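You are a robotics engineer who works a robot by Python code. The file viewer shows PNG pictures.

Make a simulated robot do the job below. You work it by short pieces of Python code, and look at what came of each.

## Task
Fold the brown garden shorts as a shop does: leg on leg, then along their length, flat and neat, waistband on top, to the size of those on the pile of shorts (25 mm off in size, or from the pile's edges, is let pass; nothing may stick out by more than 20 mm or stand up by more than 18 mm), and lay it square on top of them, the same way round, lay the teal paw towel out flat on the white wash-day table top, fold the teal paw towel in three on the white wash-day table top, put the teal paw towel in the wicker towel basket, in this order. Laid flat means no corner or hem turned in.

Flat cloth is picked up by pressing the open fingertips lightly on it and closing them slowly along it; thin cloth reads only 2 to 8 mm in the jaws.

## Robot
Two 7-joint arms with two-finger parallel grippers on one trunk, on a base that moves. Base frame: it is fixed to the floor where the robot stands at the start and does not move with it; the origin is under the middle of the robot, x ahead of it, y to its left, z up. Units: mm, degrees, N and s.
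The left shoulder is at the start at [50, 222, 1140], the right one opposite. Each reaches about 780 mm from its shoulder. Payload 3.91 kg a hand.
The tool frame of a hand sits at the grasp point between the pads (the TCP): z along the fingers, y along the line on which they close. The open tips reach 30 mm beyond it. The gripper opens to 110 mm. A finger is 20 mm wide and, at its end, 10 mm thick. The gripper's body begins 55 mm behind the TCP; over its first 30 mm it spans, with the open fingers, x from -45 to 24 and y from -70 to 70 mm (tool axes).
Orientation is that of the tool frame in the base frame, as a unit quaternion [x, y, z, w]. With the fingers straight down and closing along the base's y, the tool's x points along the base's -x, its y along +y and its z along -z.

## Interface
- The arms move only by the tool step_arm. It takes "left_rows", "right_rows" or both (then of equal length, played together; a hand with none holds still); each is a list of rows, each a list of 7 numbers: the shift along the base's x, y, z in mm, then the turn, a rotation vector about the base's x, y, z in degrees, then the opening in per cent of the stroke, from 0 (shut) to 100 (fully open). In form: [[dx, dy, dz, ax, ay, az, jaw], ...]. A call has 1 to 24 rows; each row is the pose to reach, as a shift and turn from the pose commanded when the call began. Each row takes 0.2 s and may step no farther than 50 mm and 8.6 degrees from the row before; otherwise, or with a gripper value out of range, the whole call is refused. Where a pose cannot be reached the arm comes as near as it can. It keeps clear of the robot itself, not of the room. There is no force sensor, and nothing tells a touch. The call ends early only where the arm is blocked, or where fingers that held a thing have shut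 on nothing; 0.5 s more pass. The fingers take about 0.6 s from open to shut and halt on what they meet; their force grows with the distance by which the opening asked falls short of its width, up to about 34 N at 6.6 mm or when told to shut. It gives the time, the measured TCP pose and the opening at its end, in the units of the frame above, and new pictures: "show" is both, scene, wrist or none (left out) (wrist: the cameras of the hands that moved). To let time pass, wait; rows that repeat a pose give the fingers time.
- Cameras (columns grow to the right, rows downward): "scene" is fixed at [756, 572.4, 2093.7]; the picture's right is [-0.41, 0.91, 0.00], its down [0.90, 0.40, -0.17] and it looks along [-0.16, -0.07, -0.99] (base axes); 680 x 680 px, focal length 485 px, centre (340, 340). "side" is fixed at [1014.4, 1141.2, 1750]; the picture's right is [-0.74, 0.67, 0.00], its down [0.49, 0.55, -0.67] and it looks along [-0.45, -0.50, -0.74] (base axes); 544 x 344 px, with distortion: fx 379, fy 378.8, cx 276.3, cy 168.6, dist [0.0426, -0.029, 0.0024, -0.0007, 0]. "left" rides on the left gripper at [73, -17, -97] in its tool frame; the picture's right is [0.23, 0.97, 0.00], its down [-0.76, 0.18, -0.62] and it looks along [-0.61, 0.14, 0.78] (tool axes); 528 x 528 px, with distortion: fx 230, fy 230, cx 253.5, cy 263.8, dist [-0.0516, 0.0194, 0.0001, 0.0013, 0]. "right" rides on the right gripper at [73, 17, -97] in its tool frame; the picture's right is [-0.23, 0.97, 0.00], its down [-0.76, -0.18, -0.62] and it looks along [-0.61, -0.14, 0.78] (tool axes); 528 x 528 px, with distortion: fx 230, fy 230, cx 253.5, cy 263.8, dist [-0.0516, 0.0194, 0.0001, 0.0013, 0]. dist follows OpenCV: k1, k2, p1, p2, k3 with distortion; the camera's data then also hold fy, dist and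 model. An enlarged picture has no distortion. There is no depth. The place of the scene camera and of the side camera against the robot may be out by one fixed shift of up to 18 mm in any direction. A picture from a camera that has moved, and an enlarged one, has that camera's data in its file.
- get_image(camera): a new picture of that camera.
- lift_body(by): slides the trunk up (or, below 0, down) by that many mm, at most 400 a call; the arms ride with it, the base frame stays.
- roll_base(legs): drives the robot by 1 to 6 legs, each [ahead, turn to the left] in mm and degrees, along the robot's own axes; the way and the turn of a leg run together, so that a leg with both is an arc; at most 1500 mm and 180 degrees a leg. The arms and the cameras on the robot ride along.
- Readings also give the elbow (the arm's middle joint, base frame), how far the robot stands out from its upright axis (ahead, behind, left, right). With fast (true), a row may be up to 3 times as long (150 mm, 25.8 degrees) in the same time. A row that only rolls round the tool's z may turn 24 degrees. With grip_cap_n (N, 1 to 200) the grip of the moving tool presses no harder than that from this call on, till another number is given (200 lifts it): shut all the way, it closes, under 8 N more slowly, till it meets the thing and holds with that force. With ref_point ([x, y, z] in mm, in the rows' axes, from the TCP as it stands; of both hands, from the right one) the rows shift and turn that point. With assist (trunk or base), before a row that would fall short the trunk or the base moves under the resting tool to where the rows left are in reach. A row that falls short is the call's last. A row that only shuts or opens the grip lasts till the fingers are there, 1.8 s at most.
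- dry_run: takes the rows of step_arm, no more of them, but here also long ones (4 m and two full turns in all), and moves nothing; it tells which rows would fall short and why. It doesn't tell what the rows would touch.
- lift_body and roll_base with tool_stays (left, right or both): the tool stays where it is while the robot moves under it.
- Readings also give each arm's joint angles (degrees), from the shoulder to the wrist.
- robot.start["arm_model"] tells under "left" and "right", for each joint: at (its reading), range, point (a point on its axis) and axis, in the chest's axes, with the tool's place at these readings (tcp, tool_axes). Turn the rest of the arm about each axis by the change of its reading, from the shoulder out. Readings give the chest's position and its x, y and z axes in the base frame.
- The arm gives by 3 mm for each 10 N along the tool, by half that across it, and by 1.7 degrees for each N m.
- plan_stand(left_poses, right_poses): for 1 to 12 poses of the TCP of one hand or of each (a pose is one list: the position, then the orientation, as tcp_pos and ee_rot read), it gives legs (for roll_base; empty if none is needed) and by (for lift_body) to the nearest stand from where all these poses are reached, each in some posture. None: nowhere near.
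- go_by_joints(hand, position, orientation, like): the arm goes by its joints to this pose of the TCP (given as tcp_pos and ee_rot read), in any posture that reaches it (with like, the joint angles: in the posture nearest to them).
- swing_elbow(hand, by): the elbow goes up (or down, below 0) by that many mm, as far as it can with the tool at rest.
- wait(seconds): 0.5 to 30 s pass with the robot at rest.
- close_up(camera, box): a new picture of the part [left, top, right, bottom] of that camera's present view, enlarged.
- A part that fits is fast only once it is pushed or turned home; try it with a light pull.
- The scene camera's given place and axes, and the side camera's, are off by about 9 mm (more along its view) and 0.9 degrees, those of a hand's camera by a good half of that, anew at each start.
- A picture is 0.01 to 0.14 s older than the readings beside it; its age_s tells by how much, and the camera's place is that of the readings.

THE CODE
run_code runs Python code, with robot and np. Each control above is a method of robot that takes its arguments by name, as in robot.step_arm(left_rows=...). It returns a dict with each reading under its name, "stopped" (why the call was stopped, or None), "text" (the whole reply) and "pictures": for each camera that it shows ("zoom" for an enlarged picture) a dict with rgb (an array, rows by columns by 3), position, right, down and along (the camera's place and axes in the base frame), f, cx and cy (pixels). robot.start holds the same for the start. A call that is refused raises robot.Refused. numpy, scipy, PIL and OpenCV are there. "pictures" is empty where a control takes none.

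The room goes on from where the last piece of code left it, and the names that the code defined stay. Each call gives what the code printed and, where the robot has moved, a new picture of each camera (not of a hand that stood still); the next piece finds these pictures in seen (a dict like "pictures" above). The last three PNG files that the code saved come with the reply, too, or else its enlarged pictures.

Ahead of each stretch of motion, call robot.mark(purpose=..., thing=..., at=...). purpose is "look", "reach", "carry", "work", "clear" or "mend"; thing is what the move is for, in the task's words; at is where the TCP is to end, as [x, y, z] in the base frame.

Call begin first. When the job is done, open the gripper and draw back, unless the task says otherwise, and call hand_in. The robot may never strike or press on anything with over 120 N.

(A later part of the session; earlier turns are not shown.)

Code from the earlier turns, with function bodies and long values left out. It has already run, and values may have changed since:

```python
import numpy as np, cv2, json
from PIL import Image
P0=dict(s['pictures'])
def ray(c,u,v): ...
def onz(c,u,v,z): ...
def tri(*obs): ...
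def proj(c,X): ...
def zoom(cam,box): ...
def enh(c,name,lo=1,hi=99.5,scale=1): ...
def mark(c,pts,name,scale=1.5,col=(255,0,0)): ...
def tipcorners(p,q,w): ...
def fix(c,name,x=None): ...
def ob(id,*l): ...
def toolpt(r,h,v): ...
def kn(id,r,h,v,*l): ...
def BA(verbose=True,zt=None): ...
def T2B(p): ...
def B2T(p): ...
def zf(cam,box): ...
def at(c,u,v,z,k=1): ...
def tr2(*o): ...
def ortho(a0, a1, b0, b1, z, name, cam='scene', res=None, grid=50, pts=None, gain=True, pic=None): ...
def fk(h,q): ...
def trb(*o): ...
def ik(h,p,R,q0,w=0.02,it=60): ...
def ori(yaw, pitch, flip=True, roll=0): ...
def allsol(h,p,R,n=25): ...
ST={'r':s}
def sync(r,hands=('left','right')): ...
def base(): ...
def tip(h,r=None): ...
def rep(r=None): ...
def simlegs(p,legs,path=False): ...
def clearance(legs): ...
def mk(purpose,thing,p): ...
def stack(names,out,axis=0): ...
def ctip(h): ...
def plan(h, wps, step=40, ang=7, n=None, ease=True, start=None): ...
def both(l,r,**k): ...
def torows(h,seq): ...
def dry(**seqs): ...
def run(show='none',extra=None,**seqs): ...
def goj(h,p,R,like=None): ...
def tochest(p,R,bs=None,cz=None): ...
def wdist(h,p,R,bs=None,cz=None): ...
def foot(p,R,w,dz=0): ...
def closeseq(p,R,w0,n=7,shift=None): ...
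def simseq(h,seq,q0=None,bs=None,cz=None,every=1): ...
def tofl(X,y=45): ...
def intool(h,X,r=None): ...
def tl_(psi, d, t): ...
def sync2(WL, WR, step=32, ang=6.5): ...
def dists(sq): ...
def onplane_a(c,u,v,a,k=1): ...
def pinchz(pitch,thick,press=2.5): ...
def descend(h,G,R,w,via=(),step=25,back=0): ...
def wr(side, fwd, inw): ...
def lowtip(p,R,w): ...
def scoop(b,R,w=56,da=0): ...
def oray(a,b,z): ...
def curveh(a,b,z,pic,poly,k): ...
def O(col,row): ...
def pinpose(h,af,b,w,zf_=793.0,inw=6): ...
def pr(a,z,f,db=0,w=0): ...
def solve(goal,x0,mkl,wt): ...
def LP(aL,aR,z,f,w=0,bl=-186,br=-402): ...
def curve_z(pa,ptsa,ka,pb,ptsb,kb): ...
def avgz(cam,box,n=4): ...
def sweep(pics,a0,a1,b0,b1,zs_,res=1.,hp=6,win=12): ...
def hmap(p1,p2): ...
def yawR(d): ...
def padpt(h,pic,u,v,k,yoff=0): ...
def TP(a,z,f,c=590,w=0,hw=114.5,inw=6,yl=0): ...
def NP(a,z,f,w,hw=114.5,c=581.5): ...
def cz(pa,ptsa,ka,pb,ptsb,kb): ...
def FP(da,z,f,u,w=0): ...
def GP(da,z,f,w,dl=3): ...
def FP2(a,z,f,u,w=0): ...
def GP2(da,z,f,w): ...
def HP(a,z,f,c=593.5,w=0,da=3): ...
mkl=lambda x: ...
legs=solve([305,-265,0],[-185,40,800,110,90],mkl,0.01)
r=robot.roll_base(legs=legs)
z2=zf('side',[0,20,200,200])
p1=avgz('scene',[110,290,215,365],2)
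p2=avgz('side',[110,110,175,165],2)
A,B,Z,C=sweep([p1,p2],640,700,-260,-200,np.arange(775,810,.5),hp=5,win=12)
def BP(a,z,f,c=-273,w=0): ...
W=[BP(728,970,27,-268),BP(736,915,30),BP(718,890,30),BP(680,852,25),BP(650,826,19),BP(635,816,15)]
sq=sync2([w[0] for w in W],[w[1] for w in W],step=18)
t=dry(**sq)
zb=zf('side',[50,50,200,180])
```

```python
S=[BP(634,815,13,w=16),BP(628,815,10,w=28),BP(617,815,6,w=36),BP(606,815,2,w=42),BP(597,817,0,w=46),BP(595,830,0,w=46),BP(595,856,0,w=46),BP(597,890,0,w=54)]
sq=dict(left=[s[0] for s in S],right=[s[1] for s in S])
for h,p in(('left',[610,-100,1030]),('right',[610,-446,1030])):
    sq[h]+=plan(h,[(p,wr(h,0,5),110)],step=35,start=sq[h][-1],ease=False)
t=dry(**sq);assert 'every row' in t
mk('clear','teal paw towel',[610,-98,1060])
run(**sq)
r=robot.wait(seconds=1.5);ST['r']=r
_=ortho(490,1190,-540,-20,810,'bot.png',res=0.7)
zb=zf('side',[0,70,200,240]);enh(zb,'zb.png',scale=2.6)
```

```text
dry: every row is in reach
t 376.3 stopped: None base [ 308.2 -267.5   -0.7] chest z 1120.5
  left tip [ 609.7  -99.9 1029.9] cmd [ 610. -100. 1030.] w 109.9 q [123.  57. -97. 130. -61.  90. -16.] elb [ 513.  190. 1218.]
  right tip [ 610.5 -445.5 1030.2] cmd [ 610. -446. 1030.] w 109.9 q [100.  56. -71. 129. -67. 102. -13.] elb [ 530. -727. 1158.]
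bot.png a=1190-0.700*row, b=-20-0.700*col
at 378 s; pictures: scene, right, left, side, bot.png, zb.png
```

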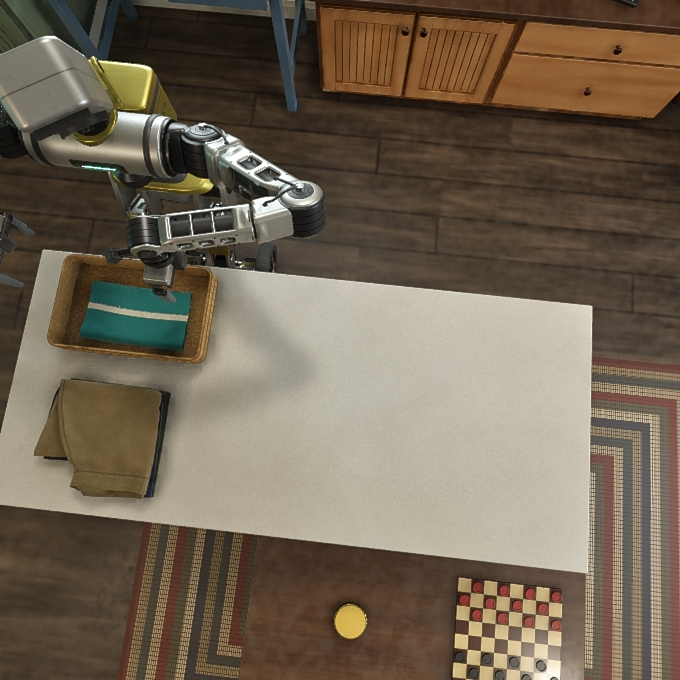

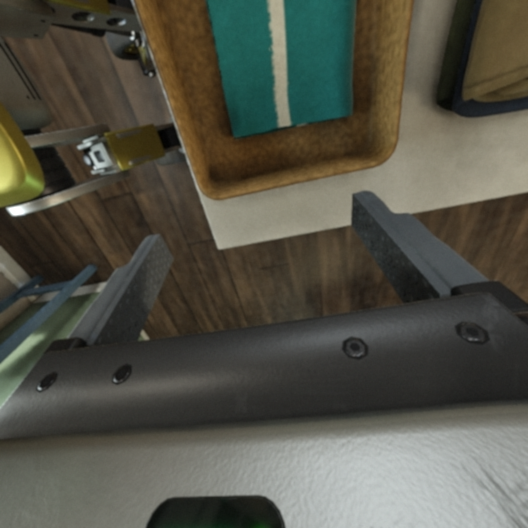

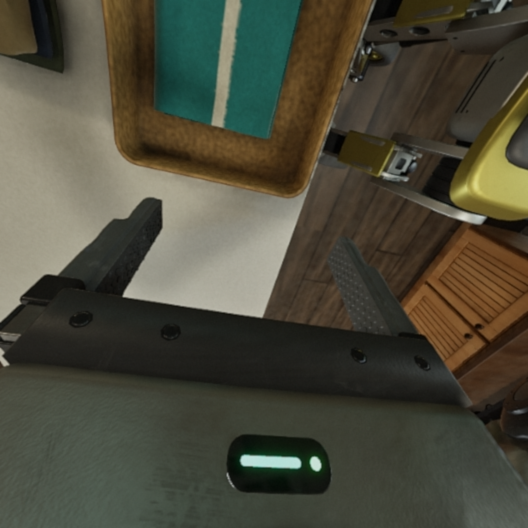

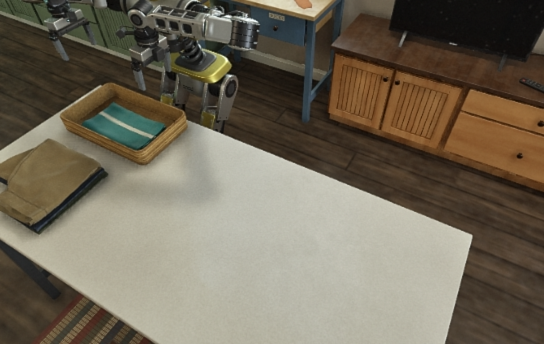

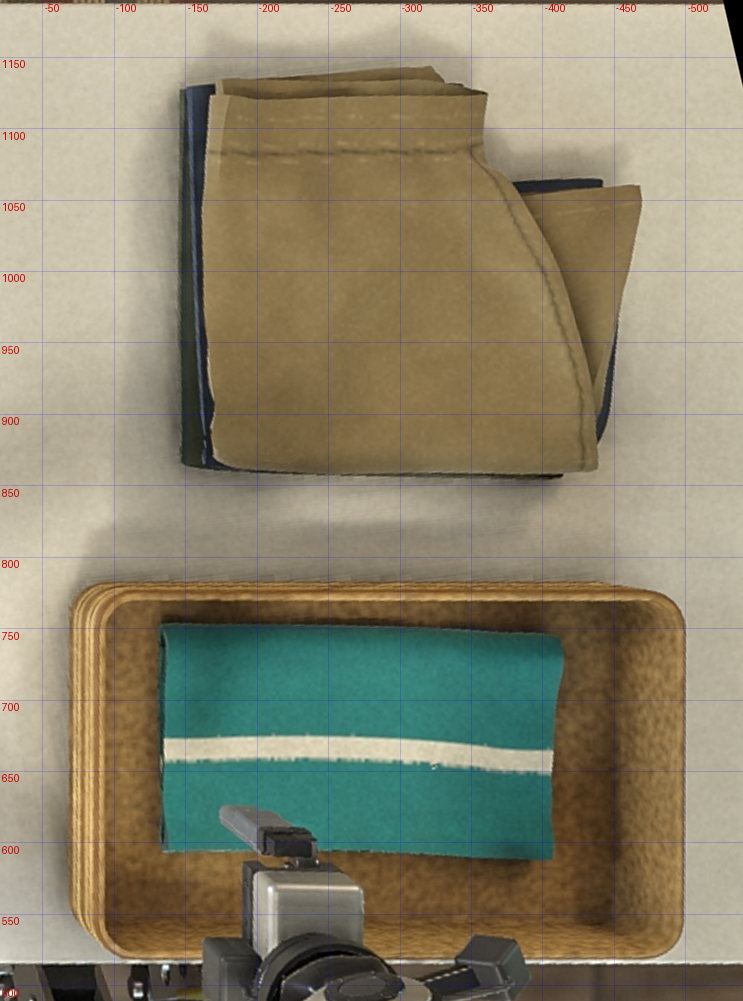

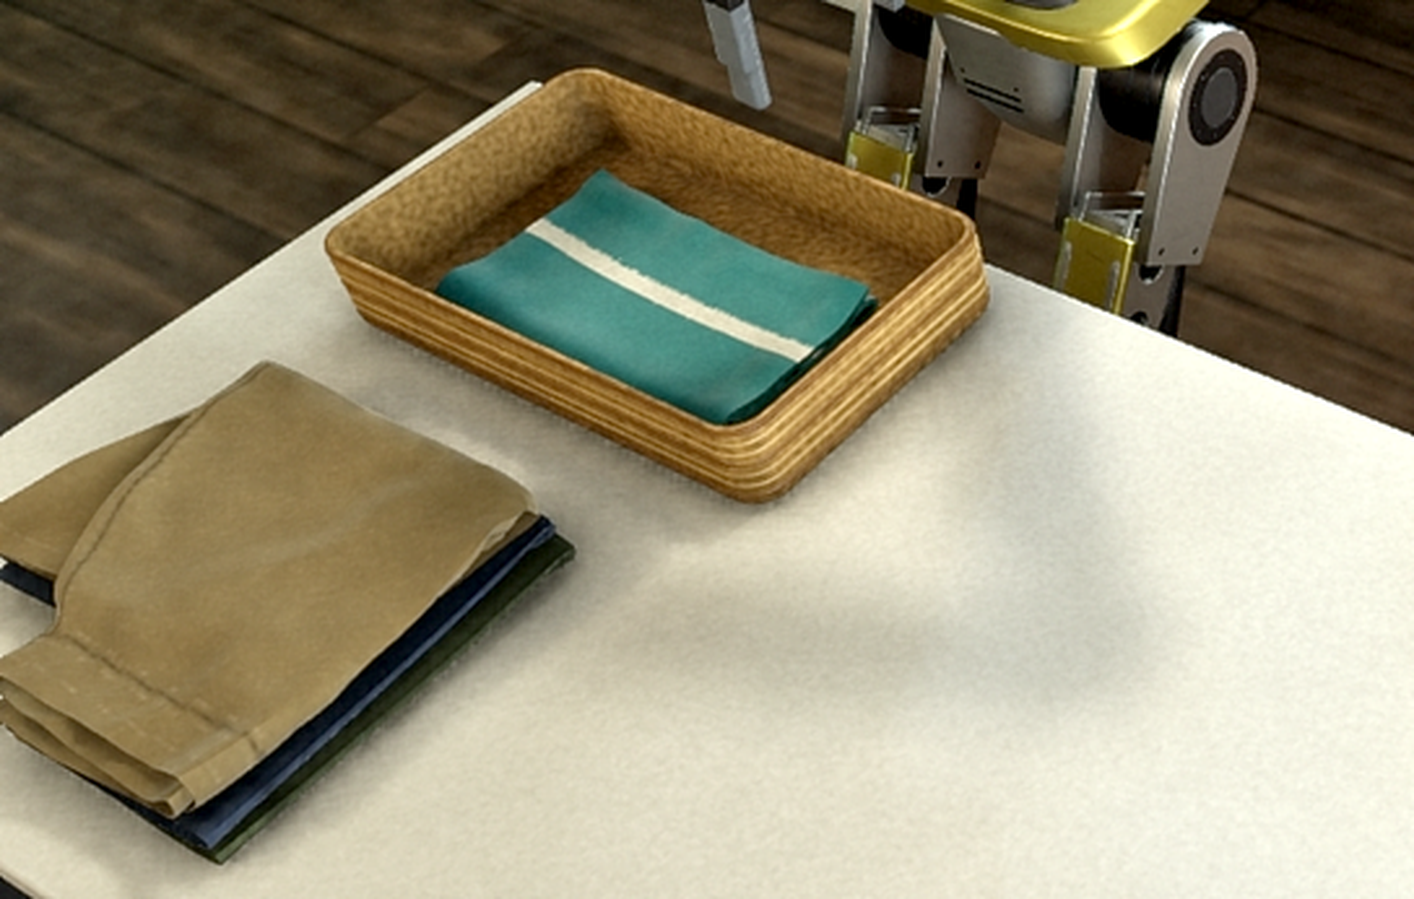

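```python
p1=avgz('scene',[30,370,180,520]);p2=avgz('side',[0,120,120,240]);hmap(p1,p2)
a=Image.fromarray(P0['scene']['rgb']);b=Image.fromarray(robot.get_image(camera='scene')['pictures']['scene']['rgb'])
a.save('a.png');b.save('b.png');stack(['a.png','b.png'],'ab.png',1)
```

```text
-165   -190   -215   -240   -265   -290   -315   -340   -365   -390   -415   -440
 1120  13/4     .    22/6   22/7   27/8   27/8   -3/4     .      .      .      .      .  
 1095  13/7   27/5   22/8   22/8   22/8   22/8   24/8   21/3     .    -3/3     .      .  
 1070  13/6   27/7   24/8   22/8   22/9   22/8   24/8   21/4     .     0/5   -1/3     .  
 1045  16/7   28/7   28/6   28/5   28/7   28/8   28/7   30/6   31/5    0/4   18/6     .  
 1020  22/8   28/8   28/8   30/8   30/8   28/6   25/6   25/7   31/9   33/8   -3/5   34/6 
  995  24/8   27/8   27/9   28/8   28/6   25/5   24/7   24/8   33/8   33/9   34/6   34/9 
  970  25/8   27/8   27/8   28/6   27/4   24/6   24/8   24/9   24/7   33/8   31/6   31/6 
  945  25/7   30/5   31/6   30/4     .    24/7   24/9   24/9   24/8   31/8   30/5     .  
  920  22/5   34/5   33/6     .    27/3   25/7   24/7   25/7   25/7   30/6   31/3   13/5 
  895  18/4   19/3     .      .      .      .      .    30/3     .    30/3     .    15/6 
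  870    .      .    19/6   19/8   18/7   15/6   58/4   55/4   52/5     .    22/3   22/7
at 378 s; pictures: ab.png
```

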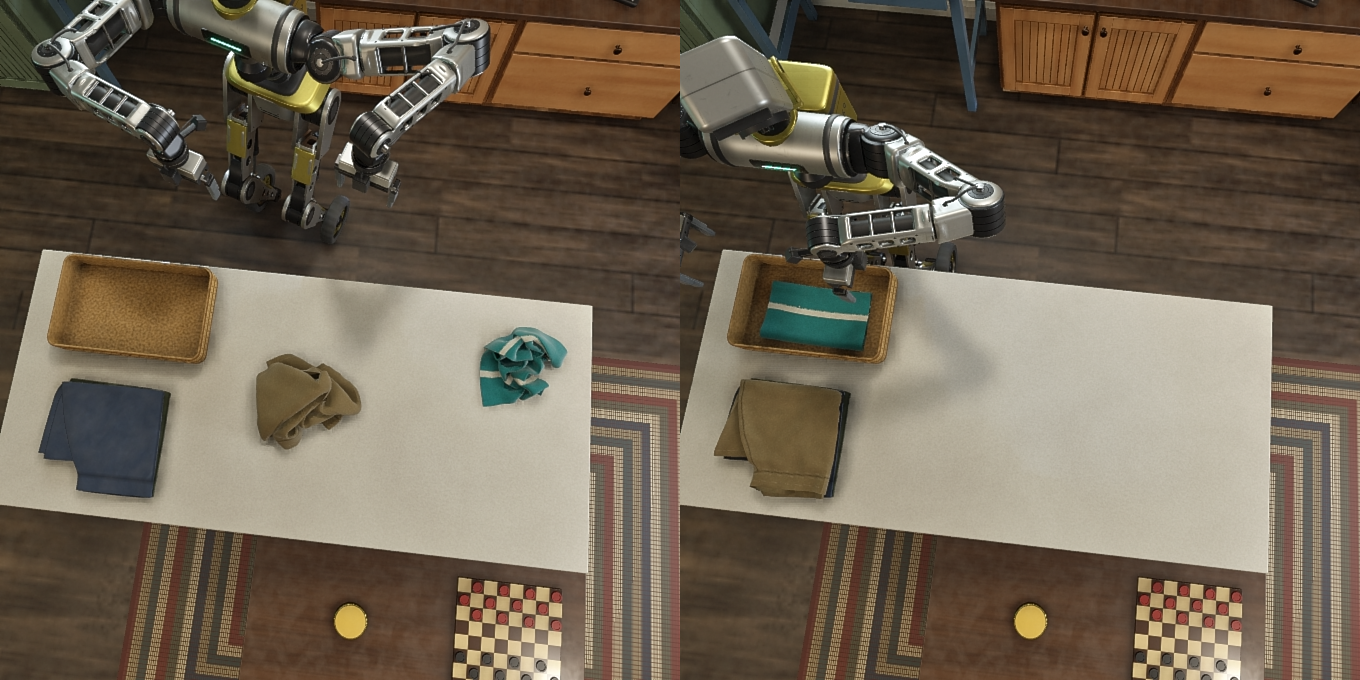

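Request:
hand_in()

```text
Handed in.
```

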